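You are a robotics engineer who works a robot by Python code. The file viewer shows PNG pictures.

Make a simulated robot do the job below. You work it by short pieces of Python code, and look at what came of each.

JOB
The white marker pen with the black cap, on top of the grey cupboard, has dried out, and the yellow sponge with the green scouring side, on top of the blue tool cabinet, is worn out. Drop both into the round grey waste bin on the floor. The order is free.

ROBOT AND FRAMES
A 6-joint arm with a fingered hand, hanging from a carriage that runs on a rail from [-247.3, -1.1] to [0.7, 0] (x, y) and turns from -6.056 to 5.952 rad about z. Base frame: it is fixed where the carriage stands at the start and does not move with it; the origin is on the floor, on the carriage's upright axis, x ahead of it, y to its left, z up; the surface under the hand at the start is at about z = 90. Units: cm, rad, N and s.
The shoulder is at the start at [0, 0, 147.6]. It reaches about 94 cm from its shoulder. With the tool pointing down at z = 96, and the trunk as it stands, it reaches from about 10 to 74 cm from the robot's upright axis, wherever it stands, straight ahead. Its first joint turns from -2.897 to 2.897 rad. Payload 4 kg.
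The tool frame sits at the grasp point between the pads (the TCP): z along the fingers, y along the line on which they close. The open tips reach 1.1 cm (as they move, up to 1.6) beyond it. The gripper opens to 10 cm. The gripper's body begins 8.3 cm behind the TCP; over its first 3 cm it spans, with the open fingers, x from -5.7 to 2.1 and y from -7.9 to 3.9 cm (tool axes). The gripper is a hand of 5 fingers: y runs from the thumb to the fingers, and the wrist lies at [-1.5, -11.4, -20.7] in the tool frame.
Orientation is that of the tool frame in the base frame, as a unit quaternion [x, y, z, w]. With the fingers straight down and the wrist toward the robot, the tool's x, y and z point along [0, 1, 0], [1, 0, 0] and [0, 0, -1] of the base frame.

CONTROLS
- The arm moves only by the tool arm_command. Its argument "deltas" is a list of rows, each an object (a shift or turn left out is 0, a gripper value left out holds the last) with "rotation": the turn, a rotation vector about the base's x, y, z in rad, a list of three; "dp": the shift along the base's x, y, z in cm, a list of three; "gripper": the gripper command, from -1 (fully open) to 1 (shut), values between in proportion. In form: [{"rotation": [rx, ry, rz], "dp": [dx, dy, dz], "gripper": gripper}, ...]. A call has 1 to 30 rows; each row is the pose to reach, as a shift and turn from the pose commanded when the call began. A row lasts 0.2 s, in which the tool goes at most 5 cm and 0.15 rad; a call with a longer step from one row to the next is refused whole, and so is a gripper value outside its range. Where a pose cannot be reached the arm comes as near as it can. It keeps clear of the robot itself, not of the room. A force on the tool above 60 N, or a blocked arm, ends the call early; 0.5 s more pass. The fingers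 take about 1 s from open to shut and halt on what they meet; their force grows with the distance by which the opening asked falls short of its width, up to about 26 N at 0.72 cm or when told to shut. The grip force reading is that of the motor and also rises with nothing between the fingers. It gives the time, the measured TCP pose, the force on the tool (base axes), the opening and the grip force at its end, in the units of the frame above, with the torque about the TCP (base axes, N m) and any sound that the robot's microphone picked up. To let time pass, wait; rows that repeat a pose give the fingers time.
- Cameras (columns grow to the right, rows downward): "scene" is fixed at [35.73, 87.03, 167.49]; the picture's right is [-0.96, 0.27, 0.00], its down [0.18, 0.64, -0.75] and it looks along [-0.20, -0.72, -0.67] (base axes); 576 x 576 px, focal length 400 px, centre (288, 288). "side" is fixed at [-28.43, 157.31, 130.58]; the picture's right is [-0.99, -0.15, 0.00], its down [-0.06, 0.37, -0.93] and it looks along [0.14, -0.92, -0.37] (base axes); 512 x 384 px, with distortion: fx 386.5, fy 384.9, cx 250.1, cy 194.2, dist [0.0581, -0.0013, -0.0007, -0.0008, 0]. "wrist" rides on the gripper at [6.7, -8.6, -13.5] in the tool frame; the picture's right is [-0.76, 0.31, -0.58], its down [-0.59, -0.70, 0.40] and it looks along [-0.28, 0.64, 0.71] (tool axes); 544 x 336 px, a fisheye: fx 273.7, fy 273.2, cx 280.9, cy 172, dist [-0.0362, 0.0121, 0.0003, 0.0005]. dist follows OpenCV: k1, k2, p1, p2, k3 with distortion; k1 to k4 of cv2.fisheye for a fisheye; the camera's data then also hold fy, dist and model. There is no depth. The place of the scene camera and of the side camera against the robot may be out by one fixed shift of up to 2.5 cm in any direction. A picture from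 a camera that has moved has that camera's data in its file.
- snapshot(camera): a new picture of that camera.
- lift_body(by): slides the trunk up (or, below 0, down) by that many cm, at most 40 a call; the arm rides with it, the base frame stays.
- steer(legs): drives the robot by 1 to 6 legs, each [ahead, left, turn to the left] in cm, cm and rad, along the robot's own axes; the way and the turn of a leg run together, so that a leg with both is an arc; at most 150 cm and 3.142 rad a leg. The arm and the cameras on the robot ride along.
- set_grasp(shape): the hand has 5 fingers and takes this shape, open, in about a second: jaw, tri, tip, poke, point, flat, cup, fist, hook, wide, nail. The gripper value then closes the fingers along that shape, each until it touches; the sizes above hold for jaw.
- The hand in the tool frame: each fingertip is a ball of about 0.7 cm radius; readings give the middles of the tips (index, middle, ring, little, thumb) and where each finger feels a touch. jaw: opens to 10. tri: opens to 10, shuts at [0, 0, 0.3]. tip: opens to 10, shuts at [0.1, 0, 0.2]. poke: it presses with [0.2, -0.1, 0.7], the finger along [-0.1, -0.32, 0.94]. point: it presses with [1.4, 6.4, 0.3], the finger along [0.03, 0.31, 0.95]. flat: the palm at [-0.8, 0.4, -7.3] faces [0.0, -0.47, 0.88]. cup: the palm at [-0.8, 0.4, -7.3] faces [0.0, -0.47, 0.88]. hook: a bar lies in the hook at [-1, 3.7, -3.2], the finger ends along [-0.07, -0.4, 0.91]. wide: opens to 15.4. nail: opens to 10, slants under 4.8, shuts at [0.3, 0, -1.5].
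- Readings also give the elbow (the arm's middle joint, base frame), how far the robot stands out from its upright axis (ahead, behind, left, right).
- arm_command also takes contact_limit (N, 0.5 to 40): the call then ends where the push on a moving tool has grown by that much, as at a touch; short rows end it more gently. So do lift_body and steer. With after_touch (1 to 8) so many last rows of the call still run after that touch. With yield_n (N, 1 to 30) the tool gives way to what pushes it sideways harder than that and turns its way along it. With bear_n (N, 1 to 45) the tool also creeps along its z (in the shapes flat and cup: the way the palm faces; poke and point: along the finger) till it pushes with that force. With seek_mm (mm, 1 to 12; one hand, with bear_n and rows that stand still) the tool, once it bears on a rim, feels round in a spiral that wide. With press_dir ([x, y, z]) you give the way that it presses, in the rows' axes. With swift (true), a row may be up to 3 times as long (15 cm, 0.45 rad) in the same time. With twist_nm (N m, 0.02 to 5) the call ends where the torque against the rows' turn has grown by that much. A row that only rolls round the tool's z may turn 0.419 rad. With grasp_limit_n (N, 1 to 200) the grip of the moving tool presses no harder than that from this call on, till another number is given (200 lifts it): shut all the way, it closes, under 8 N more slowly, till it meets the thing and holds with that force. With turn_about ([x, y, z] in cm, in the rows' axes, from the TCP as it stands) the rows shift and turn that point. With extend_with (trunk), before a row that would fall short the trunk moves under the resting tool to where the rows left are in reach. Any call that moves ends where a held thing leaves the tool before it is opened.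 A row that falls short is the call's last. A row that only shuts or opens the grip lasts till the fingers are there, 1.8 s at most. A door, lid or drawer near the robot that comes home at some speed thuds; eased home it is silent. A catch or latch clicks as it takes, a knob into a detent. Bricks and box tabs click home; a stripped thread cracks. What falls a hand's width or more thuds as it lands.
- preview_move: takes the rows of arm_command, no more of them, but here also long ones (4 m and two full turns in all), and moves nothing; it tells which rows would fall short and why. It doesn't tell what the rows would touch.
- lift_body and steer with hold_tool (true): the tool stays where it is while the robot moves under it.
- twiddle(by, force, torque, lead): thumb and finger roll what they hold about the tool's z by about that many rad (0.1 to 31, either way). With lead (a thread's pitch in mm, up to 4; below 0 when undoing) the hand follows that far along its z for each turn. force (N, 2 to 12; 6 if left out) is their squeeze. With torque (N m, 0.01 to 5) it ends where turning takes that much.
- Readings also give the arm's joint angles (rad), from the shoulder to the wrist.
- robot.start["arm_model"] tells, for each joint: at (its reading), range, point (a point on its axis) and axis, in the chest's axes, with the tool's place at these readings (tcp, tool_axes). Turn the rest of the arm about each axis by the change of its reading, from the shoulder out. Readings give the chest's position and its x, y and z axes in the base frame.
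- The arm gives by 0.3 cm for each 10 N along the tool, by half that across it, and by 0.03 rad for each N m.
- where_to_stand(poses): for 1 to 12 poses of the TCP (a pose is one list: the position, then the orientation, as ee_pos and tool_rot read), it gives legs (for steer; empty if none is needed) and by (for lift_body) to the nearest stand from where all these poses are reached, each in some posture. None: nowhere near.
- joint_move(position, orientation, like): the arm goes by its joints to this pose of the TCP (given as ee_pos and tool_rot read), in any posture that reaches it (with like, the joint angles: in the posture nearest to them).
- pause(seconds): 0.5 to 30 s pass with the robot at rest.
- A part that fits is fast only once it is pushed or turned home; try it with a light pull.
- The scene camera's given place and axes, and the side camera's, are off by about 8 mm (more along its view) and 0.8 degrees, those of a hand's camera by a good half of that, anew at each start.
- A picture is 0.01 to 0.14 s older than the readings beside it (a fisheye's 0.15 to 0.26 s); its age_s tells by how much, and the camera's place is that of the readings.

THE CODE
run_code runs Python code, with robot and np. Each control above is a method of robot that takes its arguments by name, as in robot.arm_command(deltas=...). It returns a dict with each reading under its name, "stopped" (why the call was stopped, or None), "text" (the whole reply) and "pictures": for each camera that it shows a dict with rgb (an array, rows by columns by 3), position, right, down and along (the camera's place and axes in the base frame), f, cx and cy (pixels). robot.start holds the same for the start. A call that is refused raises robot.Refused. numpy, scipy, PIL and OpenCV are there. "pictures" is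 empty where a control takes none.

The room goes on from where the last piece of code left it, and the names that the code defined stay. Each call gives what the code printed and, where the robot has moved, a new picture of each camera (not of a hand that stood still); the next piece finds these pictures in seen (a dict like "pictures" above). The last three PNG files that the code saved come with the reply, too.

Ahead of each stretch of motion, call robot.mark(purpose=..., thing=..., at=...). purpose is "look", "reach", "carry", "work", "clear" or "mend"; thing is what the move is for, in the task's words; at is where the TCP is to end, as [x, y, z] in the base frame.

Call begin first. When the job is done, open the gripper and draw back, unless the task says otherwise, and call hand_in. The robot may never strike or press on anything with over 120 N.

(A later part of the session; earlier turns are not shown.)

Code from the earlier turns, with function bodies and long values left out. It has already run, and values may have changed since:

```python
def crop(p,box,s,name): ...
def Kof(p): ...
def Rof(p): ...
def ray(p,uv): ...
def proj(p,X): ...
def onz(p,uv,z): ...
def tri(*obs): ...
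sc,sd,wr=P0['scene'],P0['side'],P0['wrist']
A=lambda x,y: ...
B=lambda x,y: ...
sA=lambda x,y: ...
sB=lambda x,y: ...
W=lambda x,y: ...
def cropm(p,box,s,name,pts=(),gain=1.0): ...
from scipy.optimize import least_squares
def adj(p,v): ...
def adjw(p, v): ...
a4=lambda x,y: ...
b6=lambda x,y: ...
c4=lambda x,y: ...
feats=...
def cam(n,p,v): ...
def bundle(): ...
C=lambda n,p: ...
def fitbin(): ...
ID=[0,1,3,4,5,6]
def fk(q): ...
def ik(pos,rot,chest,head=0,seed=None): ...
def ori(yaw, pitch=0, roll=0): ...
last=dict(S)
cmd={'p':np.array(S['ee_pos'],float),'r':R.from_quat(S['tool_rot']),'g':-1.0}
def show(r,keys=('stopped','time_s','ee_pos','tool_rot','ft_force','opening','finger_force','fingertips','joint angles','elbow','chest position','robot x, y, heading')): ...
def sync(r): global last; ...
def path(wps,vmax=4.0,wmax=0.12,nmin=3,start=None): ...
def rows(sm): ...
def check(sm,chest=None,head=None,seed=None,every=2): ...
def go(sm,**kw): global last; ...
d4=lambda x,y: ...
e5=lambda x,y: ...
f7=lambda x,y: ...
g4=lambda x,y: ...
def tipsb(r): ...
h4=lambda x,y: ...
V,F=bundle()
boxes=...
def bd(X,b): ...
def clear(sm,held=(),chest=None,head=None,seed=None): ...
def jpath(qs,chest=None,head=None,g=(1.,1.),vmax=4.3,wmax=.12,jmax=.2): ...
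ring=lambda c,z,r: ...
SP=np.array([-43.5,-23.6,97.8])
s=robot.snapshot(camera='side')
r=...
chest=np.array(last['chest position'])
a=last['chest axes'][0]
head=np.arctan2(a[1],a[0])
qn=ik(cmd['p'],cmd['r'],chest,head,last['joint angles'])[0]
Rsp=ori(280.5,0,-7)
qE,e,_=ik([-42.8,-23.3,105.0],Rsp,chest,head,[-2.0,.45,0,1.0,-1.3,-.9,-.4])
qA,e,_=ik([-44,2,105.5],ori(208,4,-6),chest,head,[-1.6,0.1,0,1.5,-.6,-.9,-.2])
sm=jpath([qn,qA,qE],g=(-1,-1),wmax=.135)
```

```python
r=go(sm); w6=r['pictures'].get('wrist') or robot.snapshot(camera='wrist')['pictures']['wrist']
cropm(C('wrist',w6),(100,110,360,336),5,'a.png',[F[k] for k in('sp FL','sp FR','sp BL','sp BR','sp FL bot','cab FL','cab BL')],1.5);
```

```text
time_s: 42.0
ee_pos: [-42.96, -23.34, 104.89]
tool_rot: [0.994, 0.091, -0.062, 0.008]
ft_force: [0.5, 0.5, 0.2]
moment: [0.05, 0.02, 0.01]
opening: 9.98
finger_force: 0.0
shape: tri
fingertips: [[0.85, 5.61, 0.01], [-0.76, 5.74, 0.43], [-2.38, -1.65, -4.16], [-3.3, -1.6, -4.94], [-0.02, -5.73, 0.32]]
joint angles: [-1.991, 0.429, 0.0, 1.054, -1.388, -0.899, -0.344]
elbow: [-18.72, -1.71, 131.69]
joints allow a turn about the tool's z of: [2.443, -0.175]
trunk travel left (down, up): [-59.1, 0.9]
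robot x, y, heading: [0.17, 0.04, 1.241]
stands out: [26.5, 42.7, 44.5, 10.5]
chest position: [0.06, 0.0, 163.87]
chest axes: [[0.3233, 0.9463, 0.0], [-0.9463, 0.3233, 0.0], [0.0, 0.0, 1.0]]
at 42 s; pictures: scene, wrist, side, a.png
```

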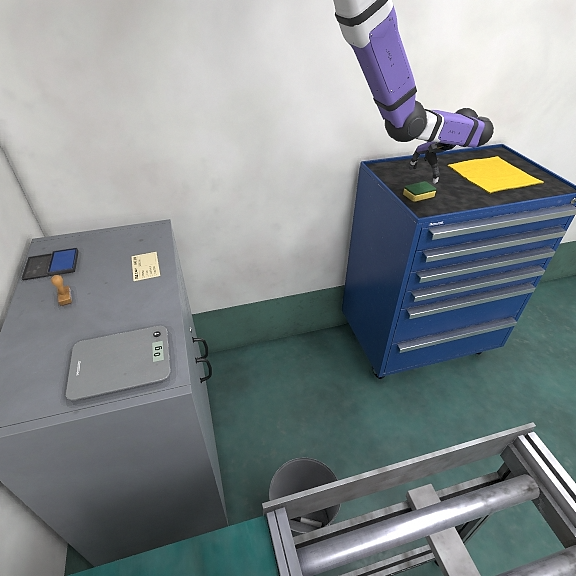

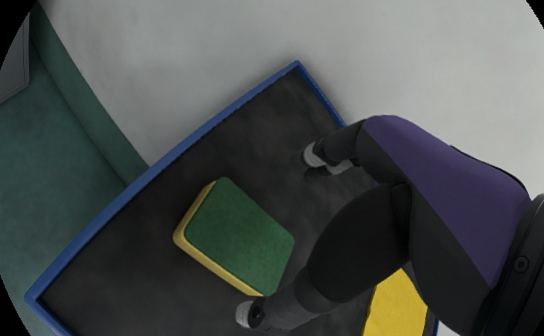

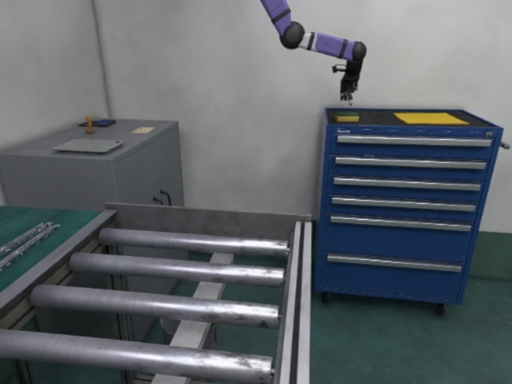

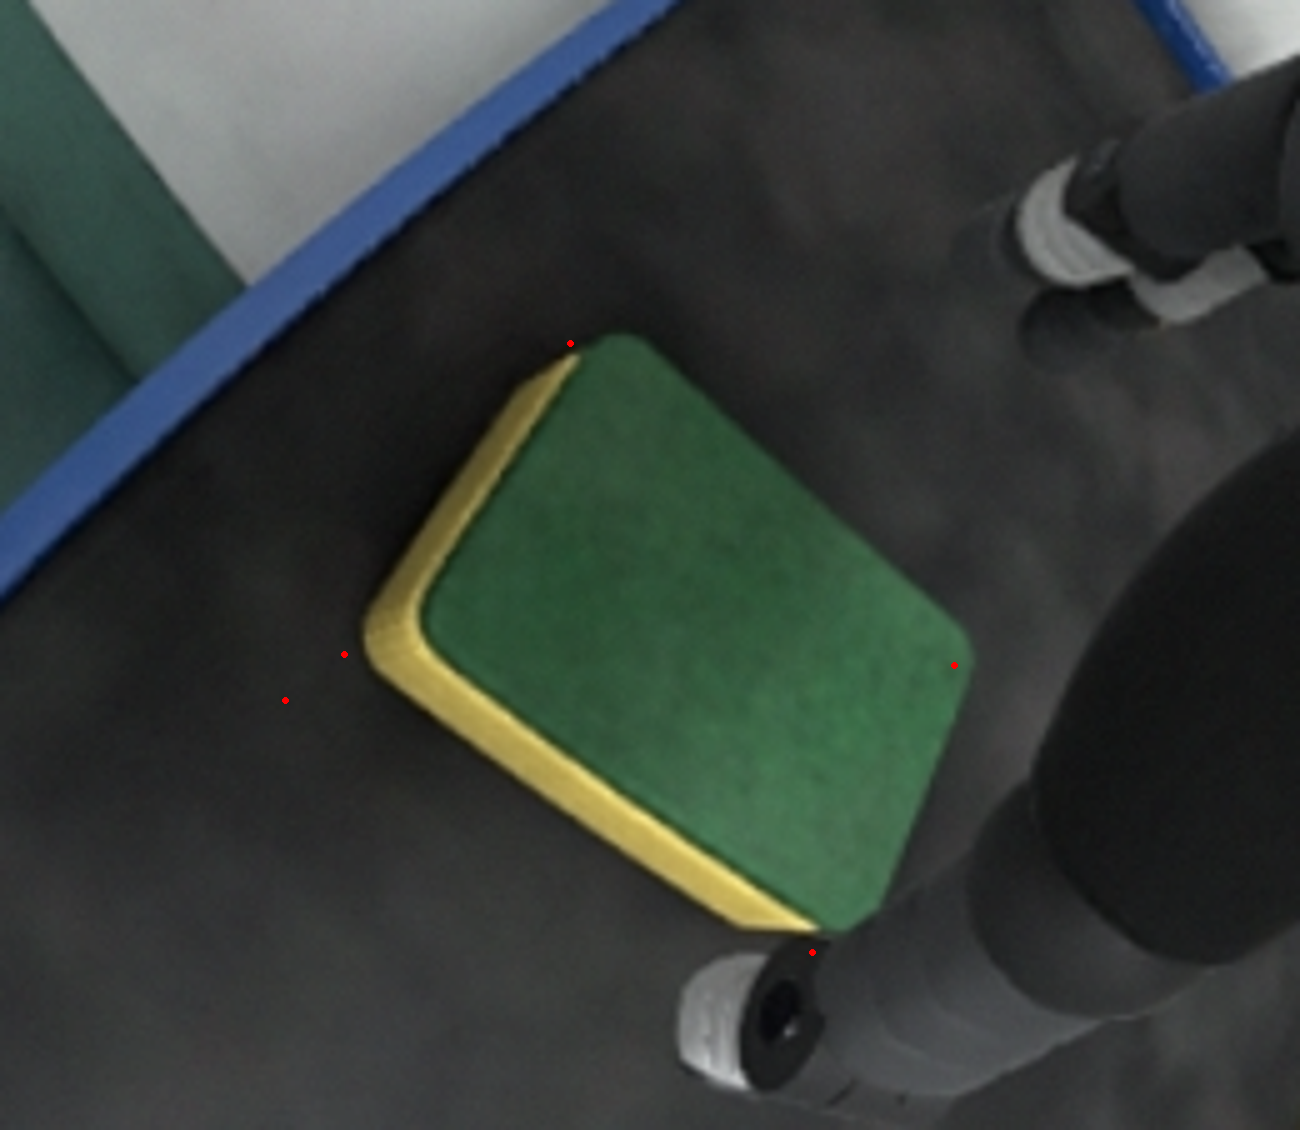

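```python
k5=lambda x,y:(100+x/5,110+y/5); m14=lambda x,y:(385+x/14,165+y/14); n16=lambda x,y:(320+x/16,100+y/16)
for k in('sp FL','sp FR','sp BL','sp BR','sp FL bot'): feats.pop(k)
feats['s FL']=[('scene',sc,m14(425,406)),('side',sd,n16(280,238)),('wrist',w6,k5(432,622))]
feats['s FR']=[('scene',sc,m14(716,334)),('side',sd,n16(624,238)),('wrist',w6,k5(845,928))]
feats['s BL']=[('scene',sc,m14(274,303)),('side',sd,n16(256,192)),('wrist',w6,k5(620,335))]
feats['s BR']=[('scene',sc,m14(562,226)),('side',sd,n16(588,188)),('wrist',w6,k5(972,655))]
feats['s FLb']=[('scene',sc,m14(410,515)),('side',sd,n16(280,358)),('wrist',w6,k5(365,645))]
feats['cab FL'].append(('wrist',w6,(24,298))); feats['cab BL'].append(('wrist',w6,(298,60.5)))
V,F=bundle()
cw=C('wrist',w6)
for z in (99.3,99.8,100.3):
    c=np.array([onz(cw,k5(*q),z) for q in[(432,622),(845,928),(620,335),(972,655)]])
    e=np.array([onz(cw,k5(*q),z) for q in[(680,362),(940,605),(470,660),(800,905)]])
    ax=e[1]-e[0]+e[3]-e[2]; ax/=np.linalg.norm(ax); nrm=np.array([-ax[1],ax[0],0])
    print(z,c.mean(0),'yaw',np.degrees(np.arctan2(ax[1],ax[0]))%360+90,'w',(e[:2].mean(0)-e[2:].mean(0))@nrm,'l',(c[1]+c[3]-c[0]-c[2])@ax/2)
```

```text
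cost 28.920068070642067
[[ 0.5017  0.5018 -1.79   -0.0064  0.0033 -0.0039]
 [ 0.5127  1.0991 -0.2088 -0.0033 -0.0005  0.0075]
 [-0.2323 -0.107   0.0919  0.0041  0.0018 -0.007 ]]
pen near [ 62.3  -27.98  90.63] [0.16 0.12 0.25]
pen far [ 66.68 -40.68  90.79] [0.18 0.17 0.23]
cup FF [ 43.16 -42.62  89.52] [0.27 0.98 0.52]
cup NF [42.91 32.45 89.77] [0.15 0.16 0.29]
stamp [73.46 -7.78 96.47] [0.15 0.14 0.17]
T [49.31 14.62 91.79] [0.15 0.18 0.29]
conv1 [32.64 56.97 83.82] [0.2  0.25 0.44]
conv2 [-29.65  56.96  83.88] [0.31 0.24 0.41]
cab FL [-34.6   -8.78  96.99] [0.12 0.13 0.28]
cab BL [-34.3  -53.83  97.28] [0.16 0.75 0.41]
cab BR [-101.67  -54.12   96.96] [0.73 0.99 0.55]
cloth FL [-68.77 -17.99  96.5 ] [0.5  0.7  0.48]
cloth FR [-93.51 -19.88  96.41] [0.58 0.67 0.48]
cloth BL [-67.25 -42.77  96.35] [0.52 0.87 0.5 ]
cloth BR [-91.76 -44.42  96.7 ] [0.65 0.9  0.53]
card1 [ 55.42 -10.38  89.72] [0.15 0.16 0.22]
card2 [ 56.23 -23.07  89.89] [0.13 0.11 0.19]
card3 [ 48.58 -23.64  89.83] [0.15 0.14 0.27]
cup BF [ 88.23 -42.45  89.31] [0.34 0.24 0.36]
spot [ 53.21 -31.56  89.81] [0.13 0.14 0.34]
blue1 [ 72.65 -19.96  91.5 ] [0.32 0.16 0.33]
blue2 [ 72.91 -29.84  91.32] [0.28 0.11 0.26]
lid [ 86.45 -19.56  90.84] [0.38 0.14 0.25]
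logo [ 63.64 -32.29  91.57] [0.25 0.14 0.42]
pen2 near [ 62.43 -18.63  90.84] [0.16 0.16 0.2 ]
pen2 far [ 65.63 -31.74  90.72] [0.24 0.13 0.27]
s FL [-39.81 -20.8   98.98] [0.14 0.21 0.37]
s FR [-48.5  -21.89  99.01] [0.26 0.23 0.37]
s BL [-38.96 -26.79  99.02] [0.14 0.36 0.44]
s BR [-47.86 -27.79  99.24] [0.32 0.41 0.46]
s FLb [-39.87 -20.92  95.78] [0.14 0.2  0.37]
99.3 [-43.7  -24.19  99.3 ] yaw 276.8920649438329 w 6.487710125470709 l 8.794031501070034
99.8 [-43.49 -23.88  99.8 ] yaw 276.8920649438329 w 6.30667780158483 l 8.548643848388979
100.3 [-43.28 -23.58 100.3 ] yaw 276.8920649438329 w 6.125645477698945 l 8.303256195707926
at 42 s; pictures: none, as the robot has not moved
```

```python
Rsp=ori(277,0,-6); G=np.array([-43.8,-24.3,97.8])
sm=path([(G+[0.15,0.15,3.5],ori(277.5,0,-6.3),-1.),(G,Rsp,-1.)],vmax=1.8)
check(sm); r=go(sm); print(tipsb(r))
```

```text
0 [-42.9 -23.4 104.7] [-2.    0.43  1.04 -1.37 -0.9  -0.35] dq 0.02 err 0.00 elb [-19.  -2. 132.] wr [-44. -12. 125.]
2 [-43.5 -24.  102.3] [-2.02  0.43  0.95 -1.22 -0.87 -0.47] dq 0.09 err 0.00 elb [-19.  -2. 132.] wr [-44. -13. 123.]
4 [-43.8 -24.3  99.1] [-2.03  0.45  0.81 -1.07 -0.82 -0.63] dq 0.08 err 0.00 elb [-19.  -3. 132.] wr [-44. -13. 120.]
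6 [-43.8 -24.3  97.8] [-2.04  0.47  0.74 -1.02 -0.79 -0.7 ] dq 0.02 err 0.00 elb [-20.  -3. 132.] wr [-45. -13. 119.]
time_s: 43.9
ee_pos: [-44.03, -24.32, 97.84]
tool_rot: [0.997, 0.06, -0.052, 0.004]
ft_force: [-0.4, -0.3, -0.4]
moment: [0.01, -0.01, 0.01]
opening: 9.98
finger_force: 0.0
shape: tri
fingertips: [[0.85, 5.61, 0.01], [-0.76, 5.74, 0.43], [-2.38, -1.65, -4.16], [-3.3, -1.6, -4.94], [-0.02, -5.73, 0.32]]
joint angles: [-2.033, 0.469, 0.0, 0.738, -1.023, -0.789, -0.695]
elbow: [-19.87, -2.7, 132.5]
joints allow a turn about the tool's z of: [2.618, -0.349]
trunk travel left (down, up): [-59.1, 0.9]
robot x, y, heading: [0.17, 0.04, 1.241]
stands out: [26.5, 44.0, 43.5, 10.5]
chest position: [0.06, 0.0, 163.87]
chest axes: [[0.3233, 0.9463, 0.0], [-0.9463, 0.3233, 0.0], [0.0, 0.0, 1.0]]
[[-42.52 -29.79  97.75]
 [-44.14 -30.12  97.5 ]
 [-46.15 -22.91 102.22]
 [-46.97 -23.05 103.09]
 [-44.77 -18.64  97.51]]
at 44 s; pictures: scene, wrist, side
```

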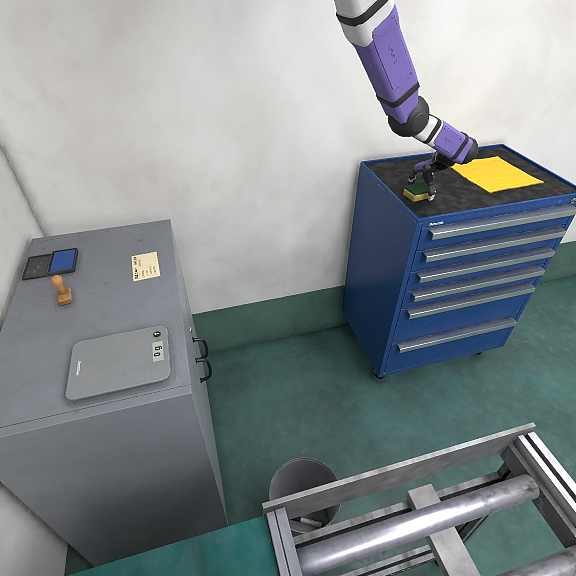

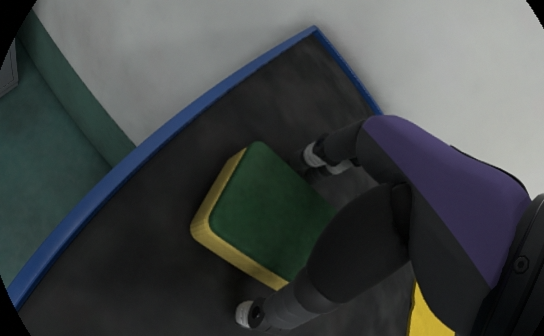

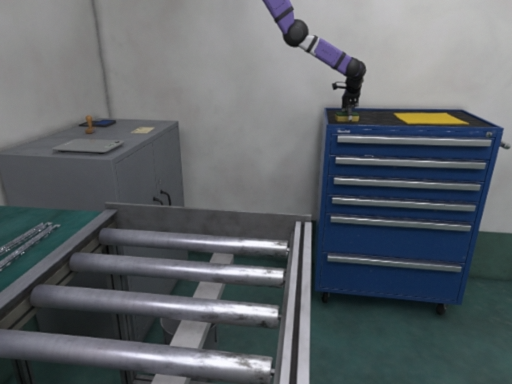

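```python
r=robot.arm_command(deltas=[{'gripper':1.0}],grasp_limit_n=9); cmd['g']=1.0; sync(r); show(r); print(tipsb(r))
```

```text
time_s: 45.8
ee_pos: [-44.04, -24.32, 97.86]
tool_rot: [0.997, 0.06, -0.052, 0.004]
ft_force: [-0.2, -0.2, 0.5]
mean force: [-0.06, 0.14, -0.08]
moment: [-0.02, 0.02, 0.0]
opening: 5.88
finger_force: 0.1
shape: tri
fingertips: [[0.87, 3.37, 0.42], [-0.86, 3.48, 0.32], [-2.38, -1.65, -4.16], [-3.3, -1.6, -4.94], [0.01, -4.02, 0.37]]
joint angles: [-2.033, 0.469, 0.0, 0.74, -1.023, -0.789, -0.695]
elbow: [-19.89, -2.63, 132.21]
joints allow a turn about the tool's z of: [2.618, -0.349]
trunk travel left (down, up): [-59.1, 0.9]
robot x, y, heading: [0.17, 0.04, 1.241]
stands out: [26.5, 43.5, 43.5, 10.4]
chest position: [0.06, 0.0, 163.87]
chest axes: [[0.3233, 0.9463, 0.0], [-0.9463, 0.3233, 0.0], [0.0, 0.0, 1.0]]
[[-42.82 -27.57  97.36]
 [-44.5  -27.88  97.64]
 [-46.16 -22.91 102.24]
 [-46.98 -23.05 103.11]
 [-44.55 -20.33  97.48]]
at 46 s; pictures: scene, wrist, side
```

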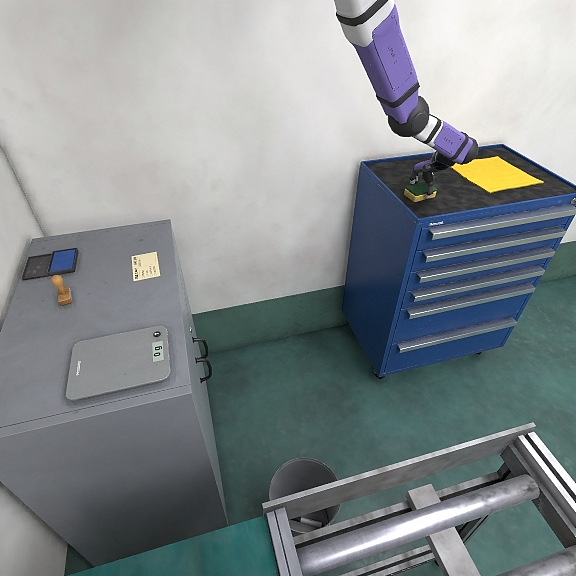

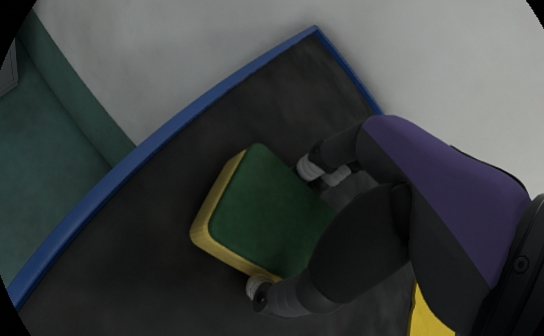

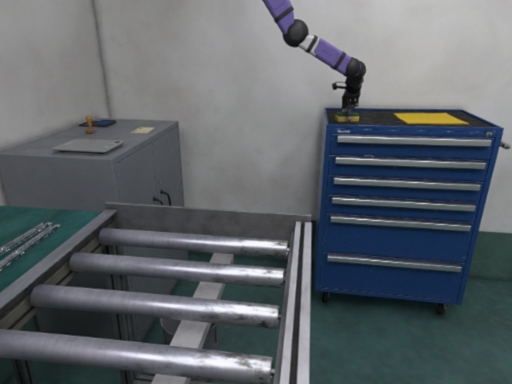

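```python
r=robot.arm_command(deltas=[{'gripper':1.0}]*3); sync(r); show(r)
```

```text
time_s: 46.9
ee_pos: [-44.04, -24.32, 97.87]
tool_rot: [0.997, 0.06, -0.052, 0.004]
ft_force: [-0.1, 0.1, -0.6]
mean force: [0.05, -0.03, 0.22]
moment: [0.02, 0.01, 0.02]
opening: 4.34
finger_force: 0.0
shape: tri
fingertips: [[0.82, 2.35, 0.32], [-0.87, 2.42, 0.55], [-2.38, -1.65, -4.16], [-3.3, -1.6, -4.94], [0.0, -4.1, 0.31]]
joint angles: [-2.033, 0.469, 0.0, 0.74, -1.023, -0.789, -0.695]
elbow: [-19.89, -2.63, 132.21]
joints allow a turn about the tool's z of: [2.618, -0.349]
trunk travel left (down, up): [-59.1, 0.9]
robot x, y, heading: [0.17, 0.04, 1.241]
stands out: [26.5, 42.8, 43.5, 10.4]
chest position: [0.06, 0.0, 163.87]
chest axes: [[0.3233, 0.9463, 0.0], [-0.9463, 0.3233, 0.0], [0.0, 0.0, 1.0]]
at 47 s; pictures: scene, wrist, side
```

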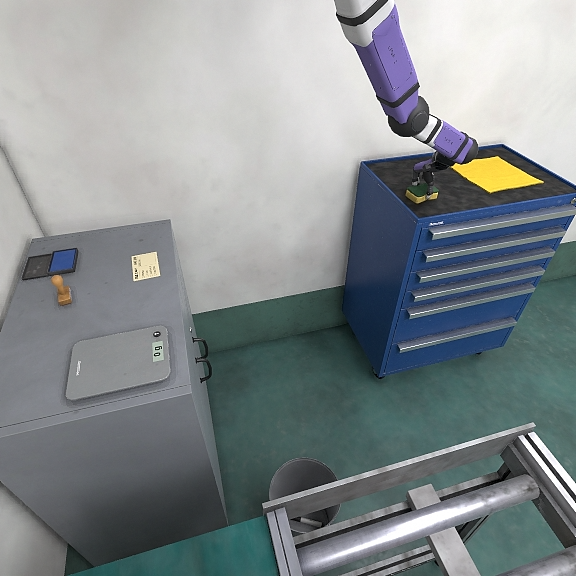

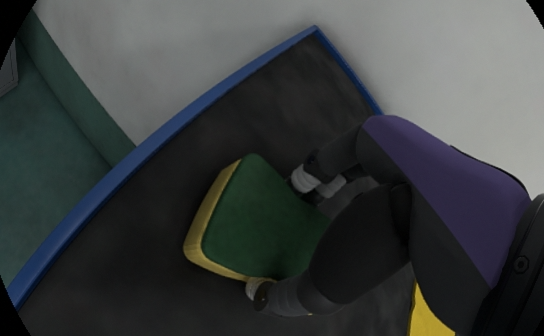

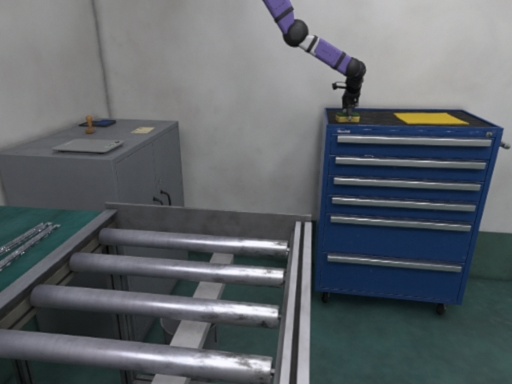

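```python
s=robot.snapshot(camera='wrist'); print(s['text']); cropm(s['pictures']['wrist'],(150,110,400,336),4,'a.png',[],1.8)
s=robot.snapshot(camera='scene'); cropm(s['pictures']['scene'],(385,140,475,215),10,'b.png',[],1.3)
print(robot.preview_move(deltas=[{'dp':[0,0,1]}])['text'])
```

```text
taken
every row is in reach
fingertips at the last pose, as now bent (base frame): [[-42.8, -26.0, 98.4], [-44.5, -26.1, 98.4], [-46.1, -22.8, 103.2], [-46.8, -23.0, 104.1], [-44.4, -20.1, 98.5]]
at 47 s; pictures: scene, wrist, side, a.png, b.png
```

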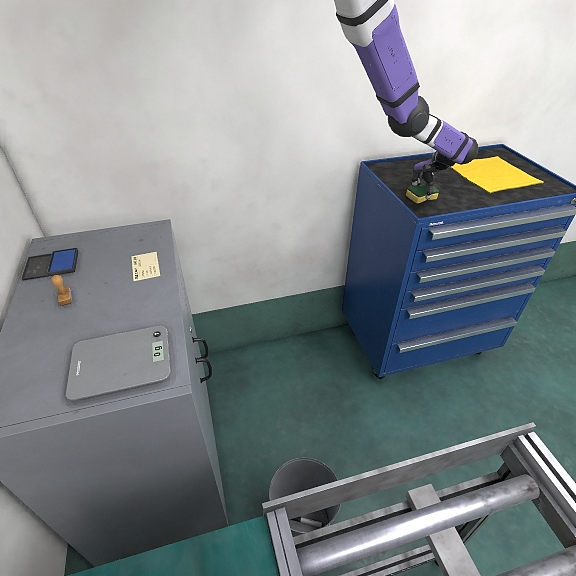

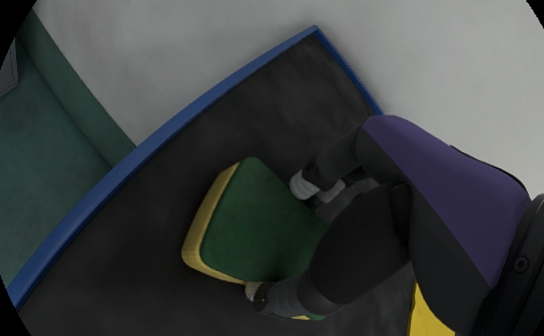

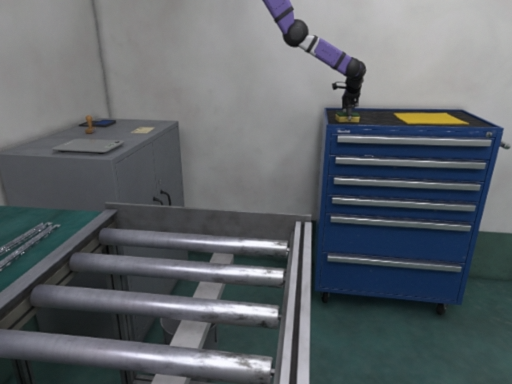

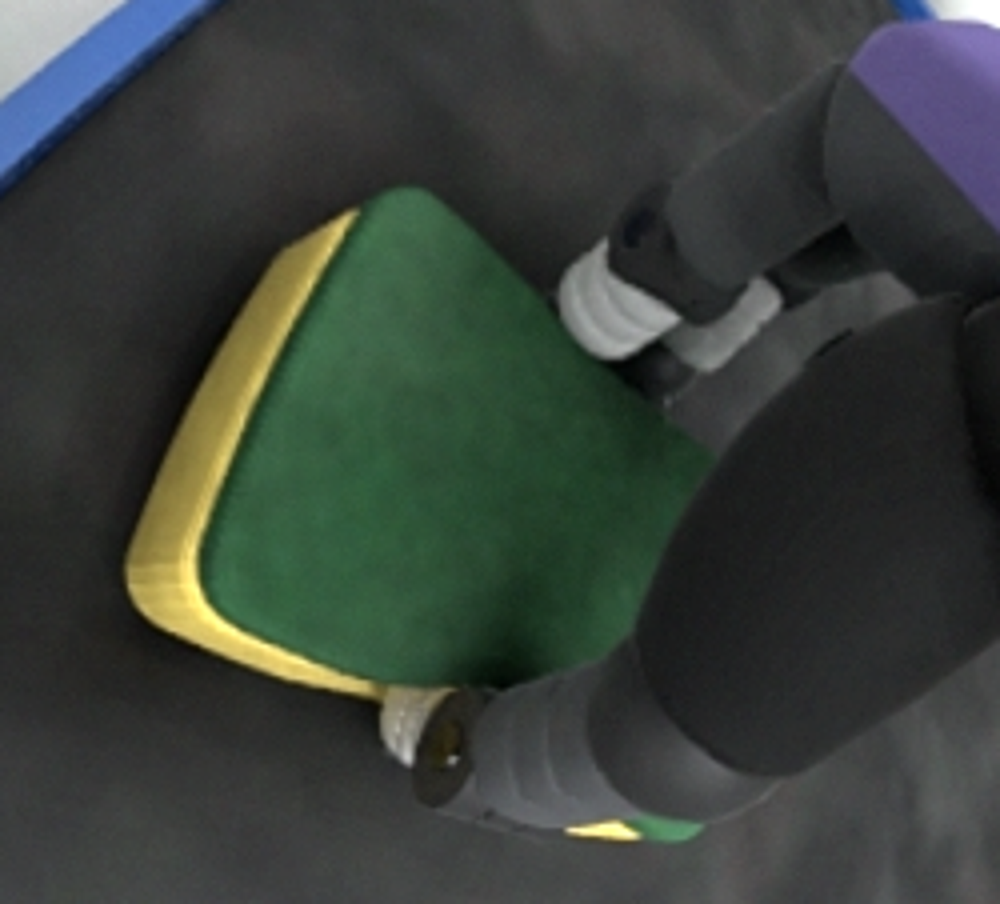

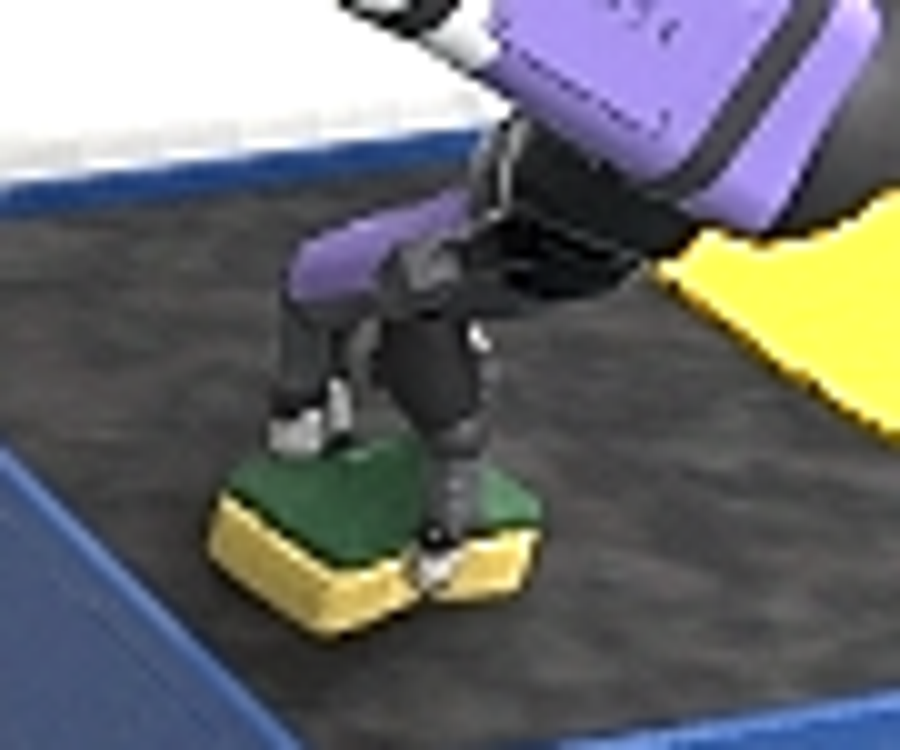

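```python
robot.mark(purpose='carry',thing='yellow sponge with the green scouring side',at=[15.8,36.7,29.0])
p=cmd['p']
sm=path([(p+[0.1,0.2,2.8],ori(276.5,0,-6),1.),(p+[0.2,1.8,6.8],ori(272,1,-6),1.)],vmax=2.0)
check(sm); r=go(sm)
```

```text
0 [-44.  -24.3  98.3] [-2.04  0.47  0.75 -1.03 -0.79 -0.68] dq 0.01 err 0.00 elb [-20.  -3. 133.] wr [-45. -13. 119.]
2 [-43.9 -23.9 101.4] [-2.02  0.44  0.92 -1.16 -0.86 -0.5 ] dq 0.11 err 0.00 elb [-19.  -2. 132.] wr [-44. -12. 122.]
4 [-43.8 -22.7 104.3] [-1.98  0.4   1.08 -1.29 -0.88 -0.31] dq 0.07 err 0.00 elb [-18.  -1. 131.] wr [-44. -11. 125.]
5 [-43.8 -22.5 104.7] [-1.97  0.39  1.1  -1.31 -0.88 -0.29] dq 0.02 err 0.00 elb [-18.  -1. 131.] wr [-44. -11. 125.]
time_s: 49.1
ee_pos: [-43.6, -22.48, 104.68]
tool_rot: [0.998, 0.018, -0.053, 0.011]
ft_force: [0.4, -0.3, -0.4]
moment: [-0.01, 0.01, 0.02]
opening: 1.78
finger_force: 8.9
shape: tri
fingertips: [[0.98, 0.86, 0.2], [-0.79, 0.63, 0.43], [-2.28, -1.98, -5.41], [-3.22, -1.76, -6.21], [0.09, -3.18, 0.37]]
joint angles: [-1.97, 0.384, 0.0, 1.112, -1.307, -0.883, -0.288]
elbow: [-17.36, -1.25, 130.8]
joints allow a turn about the tool's z of: [2.269, -0.873]
trunk travel left (down, up): [-59.1, 0.9]
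robot x, y, heading: [0.17, 0.04, 1.241]
stands out: [26.5, 39.9, 43.2, 10.4]
chest position: [0.05, 0.0, 163.87]
chest axes: [[0.3233, 0.9463, -0.0001], [-0.9463, 0.3233, 0.0002], [0.0002, 0.0, 1.0]]
at 49 s; pictures: scene, wrist, side
```

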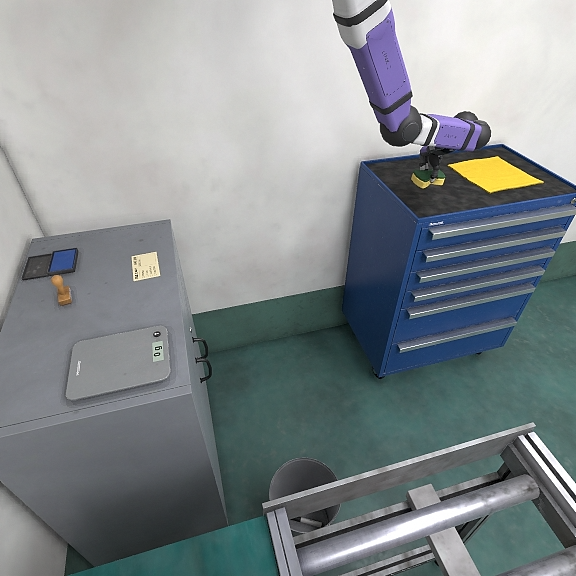

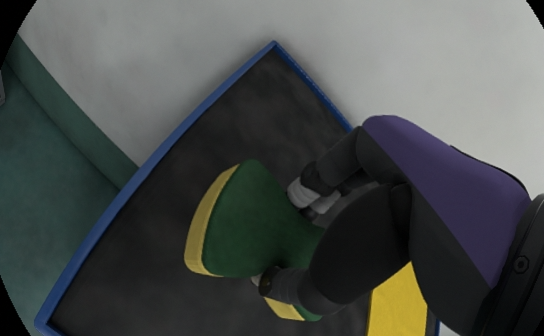

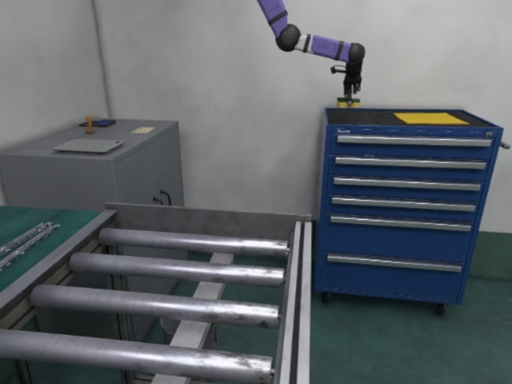

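```python
boxes.pop('sponge',None)
chest=np.array(last['chest position'])
qn=ik(cmd['p'],cmd['r'],chest,head,last['joint angles'])[0]
qA,e,_=ik([-41,6,104.5],ori(203,3,-4),chest,head,[-1.5,0,0,1.6,-.6,-.9,-.1]); print(qA,e)
qE,e,_=ik([16.0,37.3,85.0],ori(76,2,0),chest,head,[0,-.1,0,1.1,-.2,-.3,0]); print(qE,e)
sm=jpath([qn,qA,qE],wmax=.138,vmax=4.6); print(len(sm)); clear(sm,[([4,-2,.5],3.5),([-4,-2,.5],3.5)])
if len(sm)<=30: print(robot.preview_move(deltas=rows(sm))['text'])
```

```text
[-1.35 -0.07  0.    1.7  -0.93 -0.91 -0.03] 2.3730229046933983e-14
[ 0.25  0.01  0.    0.96 -0.22 -0.31 -0.2 ] 2.7254514421591476e-10
30
0 [-44.  -21.8 104.6] [-1.96  0.38  1.12 -1.3  -0.89 -0.28] dq 0.01 err 0.00 elb [-17.  -1. 131.] clear 2.3 cabinet
1 [-44.4 -19.9 104.3] [-1.92  0.35  1.17 -1.27 -0.89 -0.26] dq 0.05 err 0.00 elb [-16.  -0. 130.] clear 2.0 cabinet
2 [-44.9 -16.6 103.9] [-1.85  0.29  1.24 -1.23 -0.9  -0.23] dq 0.08 err 0.00 elb [-14.   1. 129.] clear 1.7 cabinet
3 [-45.  -13.3 103.7] [-1.79  0.23  1.32 -1.19 -0.9  -0.2 ] dq 0.08 err 0.00 elb [-12.   1. 129.] clear 1.5 cabinet
4 [-44.9 -10.1 103.6] [-1.72  0.18  1.39 -1.15 -0.91 -0.17] dq 0.07 err 0.00 elb [-10.   2. 128.] clear 1.4 cabinet
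5 [-44.5  -7.  103.7] [-1.65  0.12  1.47 -1.1  -0.91 -0.14] dq 0.07 err 0.00 elb [ -8.   2. 127.] clear 1.5 cabinet
6 [-44.   -3.8 103.8] [-1.58  0.07  1.53 -1.06 -0.91 -0.11] dq 0.07 err 0.00 elb [ -6.   2. 127.] clear 1.6 cabinet
7 [-43.2  -0.8 104. ] [-1.51  0.02  1.59 -1.02 -0.91 -0.08] dq 0.07 err 0.00 elb [ -4.   2. 127.] clear 2.2 cabinet
8 [-42.3   2.3 104.3] [-1.44 -0.02  1.65 -0.98 -0.91 -0.06] dq 0.07 err 0.00 elb [ -3.   1. 127.] clear 3.6 cabinet
9 [-41.3   5.3 104.5] [-1.36 -0.06  1.69 -0.94 -0.91 -0.04] dq 0.07 err 0.00 elb [ -1.   1. 127.] clear 5.6 cabinet
10 [-40.1   8.4 104.6] [-1.29 -0.1   1.73 -0.89 -0.9  -0.02] dq 0.08 err 0.00 elb [  0.   0. 127.] clear 7.8 cabinet
11 [-38.8  11.4 104.6] [-1.21 -0.13  1.76 -0.85 -0.89 -0.01] dq 0.08 err 0.00 elb [  1.  -1. 127.] clear 10.2 cabinet
12 [-37.3  14.6 104.5] [-1.13 -0.16  1.77 -0.81 -0.87  0.  ] dq 0.08 err 0.00 elb [  1.  -1. 127.] clear 12.8 cabinet
13 [-35.6  17.7 104.2] [-1.04 -0.17  1.77 -0.77 -0.85  0.01] dq 0.08 err 0.00 elb [  2.  -2. 127.] clear 15.4 cabinet
14 [-33.7  20.9 103.7] [-0.95 -0.19  1.77 -0.72 -0.83  0.01] dq 0.09 err 0.00 elb [  2.  -3. 127.] clear 18.3 cabinet
15 [-31.4  24.1 103. ] [-0.86 -0.2   1.75 -0.68 -0.8   0.01] dq 0.09 err 0.00 elb [  2.  -3. 127.] clear 21.3 cabinet
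16 [-28.8  27.3 102.1] [-0.77 -0.2   1.72 -0.64 -0.77  0.01] dq 0.09 err 0.00 elb [  2.  -3. 127.] clear 24.5 cabinet
17 [-25.8  30.4 101. ] [-0.67 -0.2   1.68 -0.6  -0.74 -0.  ] dq 0.09 err 0.00 elb [  1.  -3. 127.] clear 24.9 conveyor
18 [-22.6  33.1  99.7] [-0.58 -0.19  1.63 -0.56 -0.7  -0.01] dq 0.09 err 0.00 elb [  1.  -3. 127.] clear 22.3 conveyor
19 [-19.1  35.5  98.3] [-0.49 -0.18  1.57 -0.52 -0.67 -0.03] dq 0.09 err 0.00 elb [  1.  -3. 127.] clear 20.0 conveyor
20 [-15.4  37.5  96.8] [-0.4  -0.16  1.51 -0.48 -0.63 -0.04] dq 0.09 err 0.00 elb [  0.  -2. 127.] clear 17.9 conveyor
21 [-11.6  39.1  95.3] [-0.32 -0.14  1.45 -0.44 -0.59 -0.06] dq 0.09 err 0.00 elb [  0.  -2. 127.] clear 16.3 conveyor
22 [-7.5 40.2 93.8] [-0.23 -0.12  1.38 -0.41 -0.55 -0.08] dq 0.09 err 0.00 elb [ -0.  -1. 127.] clear 15.0 conveyor
23 [-3.4 40.9 92.2] [-0.15 -0.1   1.31 -0.38 -0.51 -0.1 ] dq 0.08 err 0.00 elb [  0.  -0. 127.] clear 14.2 conveyor
24 [ 0.7 41.1 90.6] [-0.06 -0.08  1.24 -0.34 -0.47 -0.12] dq 0.08 err 0.00 elb [  0.   1. 127.] clear 14.0 conveyor
25 [ 4.9 40.8 89.1] [ 0.02 -0.06  1.17 -0.31 -0.43 -0.14] dq 0.08 err 0.00 elb [  1.   2. 127.] clear 13.5 conveyor
26 [ 9.  40.  87.6] [ 0.1  -0.03  1.09 -0.28 -0.39 -0.16] dq 0.08 err 0.00 elb [  1.   2. 127.] clear 13.2 conveyor
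27 [13.  38.7 86.1] [ 0.19 -0.01  1.02 -0.25 -0.34 -0.18] dq 0.08 err 0.00 elb [  2.   3. 127.] clear 13.5 conveyor
28 [15.3 37.7 85.3] [ 0.24  0.01  0.97 -0.23 -0.32 -0.19] dq 0.05 err 0.00 elb [  2.   3. 127.] clear 14.0 conveyor
29 [16.  37.3 85. ] [ 0.25  0.01  0.96 -0.22 -0.31 -0.2 ] dq 0.02 err 0.00 elb [  2.   4. 127.] clear 14.2 conveyor
would fall short: row 27 (row 27: joint 3 at its end (1 is at the shoulder); short by 3.8 cm and 5.253 rad; another posture of the arm reaches the last pose; with extend_with the robot looks for a place from which the rows are in reach)
fingertips at the last pose, as now bent (base frame): [[15.5, 38.2, 84.8], [17.1, 37.8, 84.6], [17.9, 34.8, 90.4], [18.8, 34.7, 91.1], [15.3, 34.3, 84.6]]
at 49 s; pictures: scene, wrist, side
```

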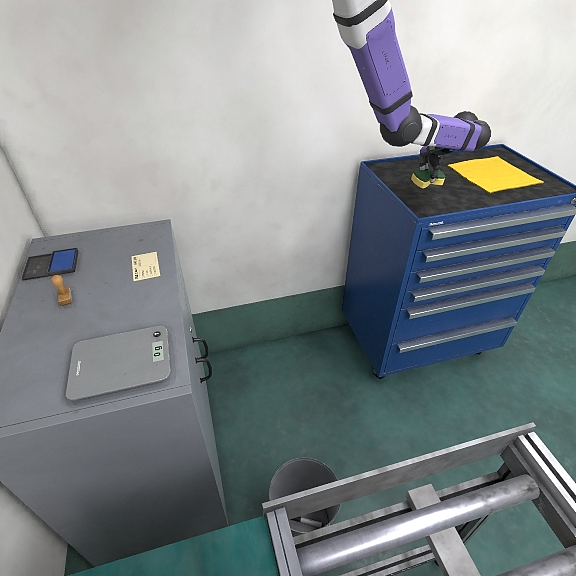

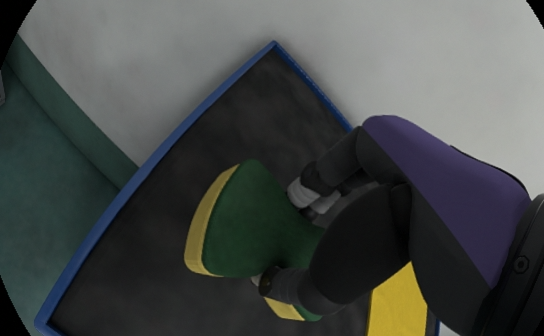

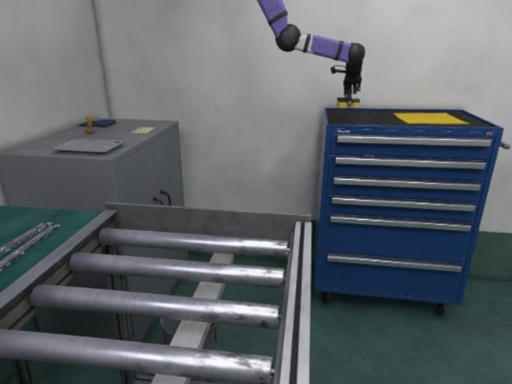

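```python
def rows(sm):
    out=[];prev=np.zeros(3)
    for p,r,g in sm:
        v=(r*cmd['r'].inv()).as_rotvec(); n=np.linalg.norm(v)
        if n>1e-6:
            v2=v-2*np.pi*v/n
            if np.linalg.norm(v2-prev)<np.linalg.norm(v-prev): v=v2
        prev=v
        out.append({'dp':[round(float(x),3) for x in p-cmd['p']],'rotation':[round(float(x),4) for x in v],'gripper':round(g,3)})
    return out
qA,e,_=ik([-41,6,106.8],ori(203,3,-4),chest,head,qA); print(qA,e)
qE,e,_=ik([16.0,37.4,85.0],ori(78,2,0),chest,head,qE); print(qE,e)
sm=jpath([qn,qA,qE],wmax=.138,vmax=4.6); print(len(sm),min(s[0][2] for s in sm[:10]))
rw=rows(sm); print('max rot step',np.linalg.norm(np.diff([x['rotation'] for x in rw],axis=0),axis=1).max())
if len(sm)<=30: print(robot.preview_move(deltas=rw)['text'])
```

```text
[-1.33 -0.06  0.    1.77 -1.03 -0.95  0.08] 2.0475711763475743e-13
[ 0.27  0.02  0.    0.94 -0.26 -0.31 -0.23] 3.6913578313271607e-14
30 104.43195901786092
max rot step 0.136122775463917
every row is in reach
fingertips at the last pose, as now bent (base frame): [[15.4, 38.3, 84.8], [17.1, 38.0, 84.6], [18.0, 34.9, 90.4], [18.9, 34.9, 91.1], [15.4, 34.3, 84.6]]
at 49 s; pictures: scene, wrist, side
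```

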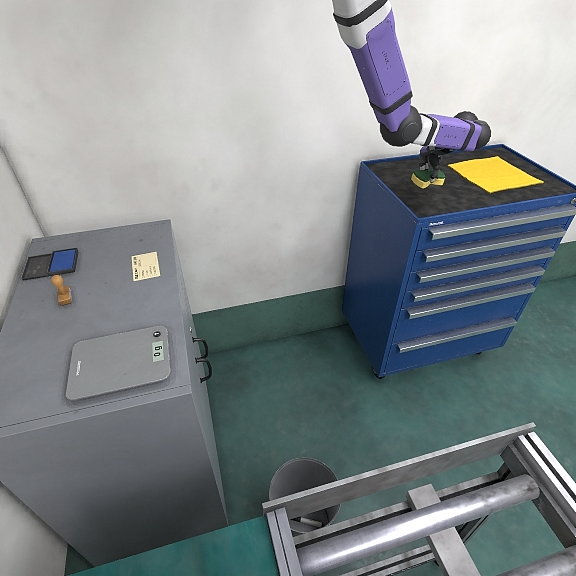

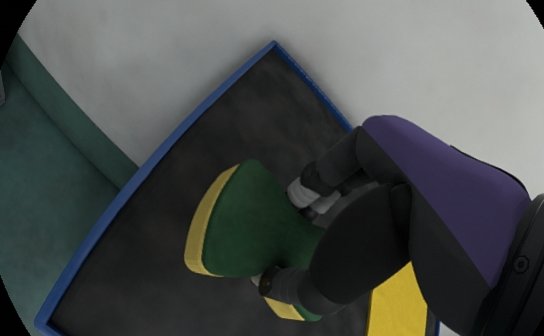

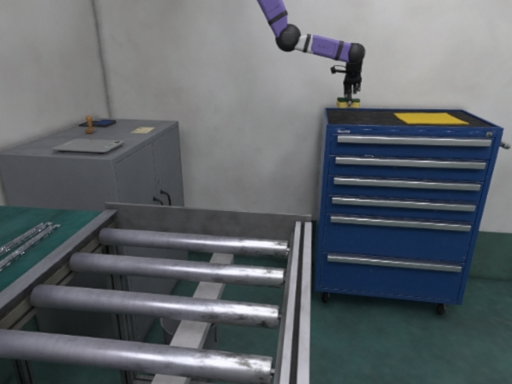

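```python
r=go(sm)
```

```text
time_s: 55.7
ee_pos: [16.1, 37.54, 85.02]
tool_rot: [0.105, 0.994, 0.02, 0.001]
ft_force: [0.3, -0.9, -0.3]
moment: [0.04, -0.02, 0.0]
opening: 1.7
finger_force: 9.1
shape: tri
fingertips: [[0.92, 0.69, 0.18], [-0.93, 0.61, 0.52], [-2.29, -1.86, -5.51], [-3.22, -1.76, -6.21], [0.03, -3.27, 0.31]]
joint angles: [0.281, 0.023, 0.0, 0.946, -0.264, -0.314, -0.232]
elbow: [2.66, 4.0, 127.0]
joints allow a turn about the tool's z of: [1.396, -0.698]
trunk travel left (down, up): [-59.1, 0.9]
robot x, y, heading: [0.17, 0.04, 1.241]
stands out: [45.0, 9.4, 9.4, 11.3]
chest position: [0.06, 0.0, 163.87]
chest axes: [[0.3233, 0.9463, 0.0], [-0.9463, 0.3233, 0.0], [0.0, 0.0, 1.0]]
at 56 s; pictures: scene, wrist, side
```

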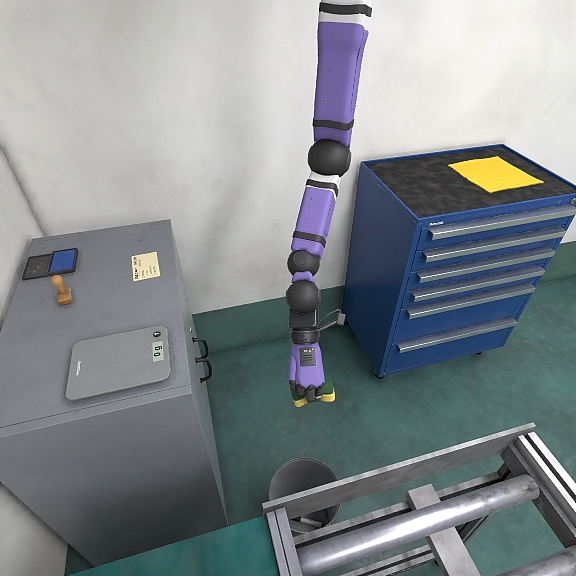

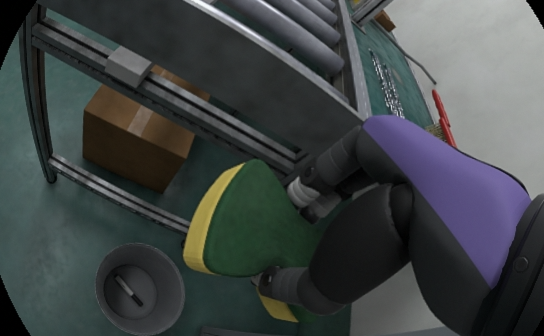

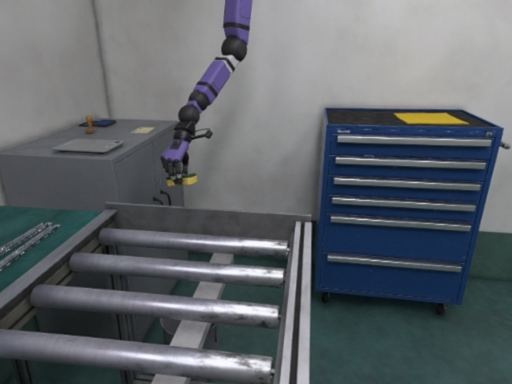

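```python
cw=C('wrist',seen['wrist']); e=np.array([onz(cw,u,26) for u in [(133,243),(96,283),(184.5,297),(148,334.5),(165,254),(108,256)]])
o=least_squares(lambda x:np.linalg.norm(e[:,:2]-x[:2],axis=1)-x[2],[16,37,12]); print(o.x,o.fun)
if np.linalg.norm(o.x[:2]-cmd['p'][:2])<2.5:
    r=robot.lift_body(by=-40); print(r['stopped'],r['ee_pos'],r['opening'])
    if r['stopped'] is None: r=robot.lift_body(by=-18)
    sync(r); show(r)
```

```text
[16.22 36.83 11.93] [ 0.17  0.06 -0.08  0.05  0.01 -0.21]
None [16.11, 37.66, 45.22] 1.7
time_s: 63.8
ee_pos: [16.1, 37.63, 27.26]
tool_rot: [0.105, 0.994, 0.02, 0.001]
ft_force: [1.3, 0.5, 0.6]
moment: [-0.03, 0.02, 0.01]
opening: 1.7
finger_force: 9.0
shape: tri
fingertips: [[0.92, 0.69, 0.18], [-0.93, 0.61, 0.52], [-2.29, -1.86, -5.51], [-3.22, -1.76, -6.21], [0.03, -3.27, 0.31]]
joint angles: [0.279, 0.023, 0.0, 0.949, -0.264, -0.316, -0.232]
elbow: [2.64, 3.66, 68.98]
trunk travel left (down, up): [-1.1, 58.9]
robot x, y, heading: [0.17, 0.04, 1.241]
stands out: [45.1, 9.4, 9.4, 11.3]
chest position: [-0.08, 0.09, 105.89]
chest axes: [[0.3233, 0.9463, 0.0002], [-0.9463, 0.3233, -0.0001], [-0.0001, -0.0002, 1.0]]
at 64 s; pictures: scene, wrist, side
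```

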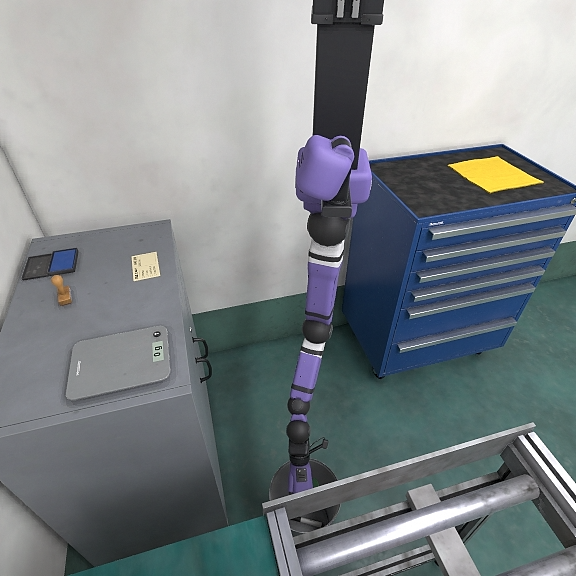

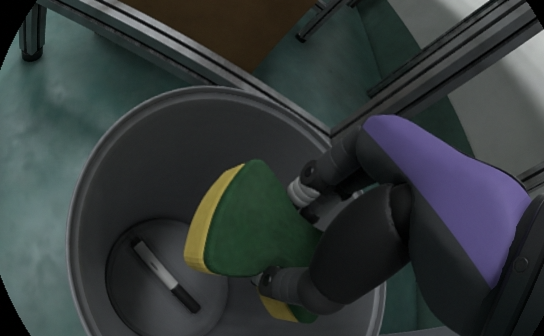

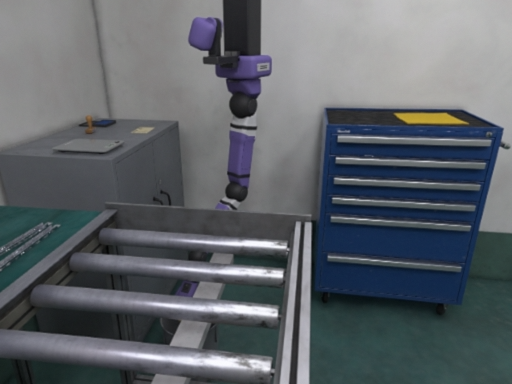

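```python
robot.mark(purpose='clear',thing='yellow sponge with the green scouring side',at=[16.1,37.6,57.0])
r=robot.arm_command(deltas=[{'gripper':-1.0}]); cmd['g']=-1.0; sync(r); show(r)
```

```text
time_s: 64.9
ee_pos: [16.22, 37.55, 27.18]
tool_rot: [0.105, 0.994, 0.02, 0.001]
ft_force: [-0.5, -0.3, 0.2]
mean force: [0.23, 0.1, 0.2]
moment: [0.02, -0.04, -0.01]
opening: 9.91
finger_force: 0.0
shape: tri
fingertips: [[0.84, 5.57, 0.04], [-0.96, 5.73, 0.38], [-2.39, -1.71, -4.18], [-3.24, -1.57, -5.12], [0.06, -5.85, 0.34]]
joint angles: [0.279, 0.024, 0.0, 0.944, -0.262, -0.312, -0.232]
elbow: [2.57, 3.91, 68.73]
joints allow a turn about the tool's z of: [1.222, -0.698]
trunk travel left (down, up): [-1.1, 58.9]
robot x, y, heading: [0.17, 0.04, 1.241]
stands out: [47.9, 9.4, 9.4, 11.3]
chest position: [-0.1, 0.07, 105.89]
chest axes: [[0.3233, 0.9463, 0.0], [-0.9463, 0.3233, 0.0], [0.0, 0.0, 1.0]]
heard: thud
at 65 s; pictures: scene, wrist, side
```

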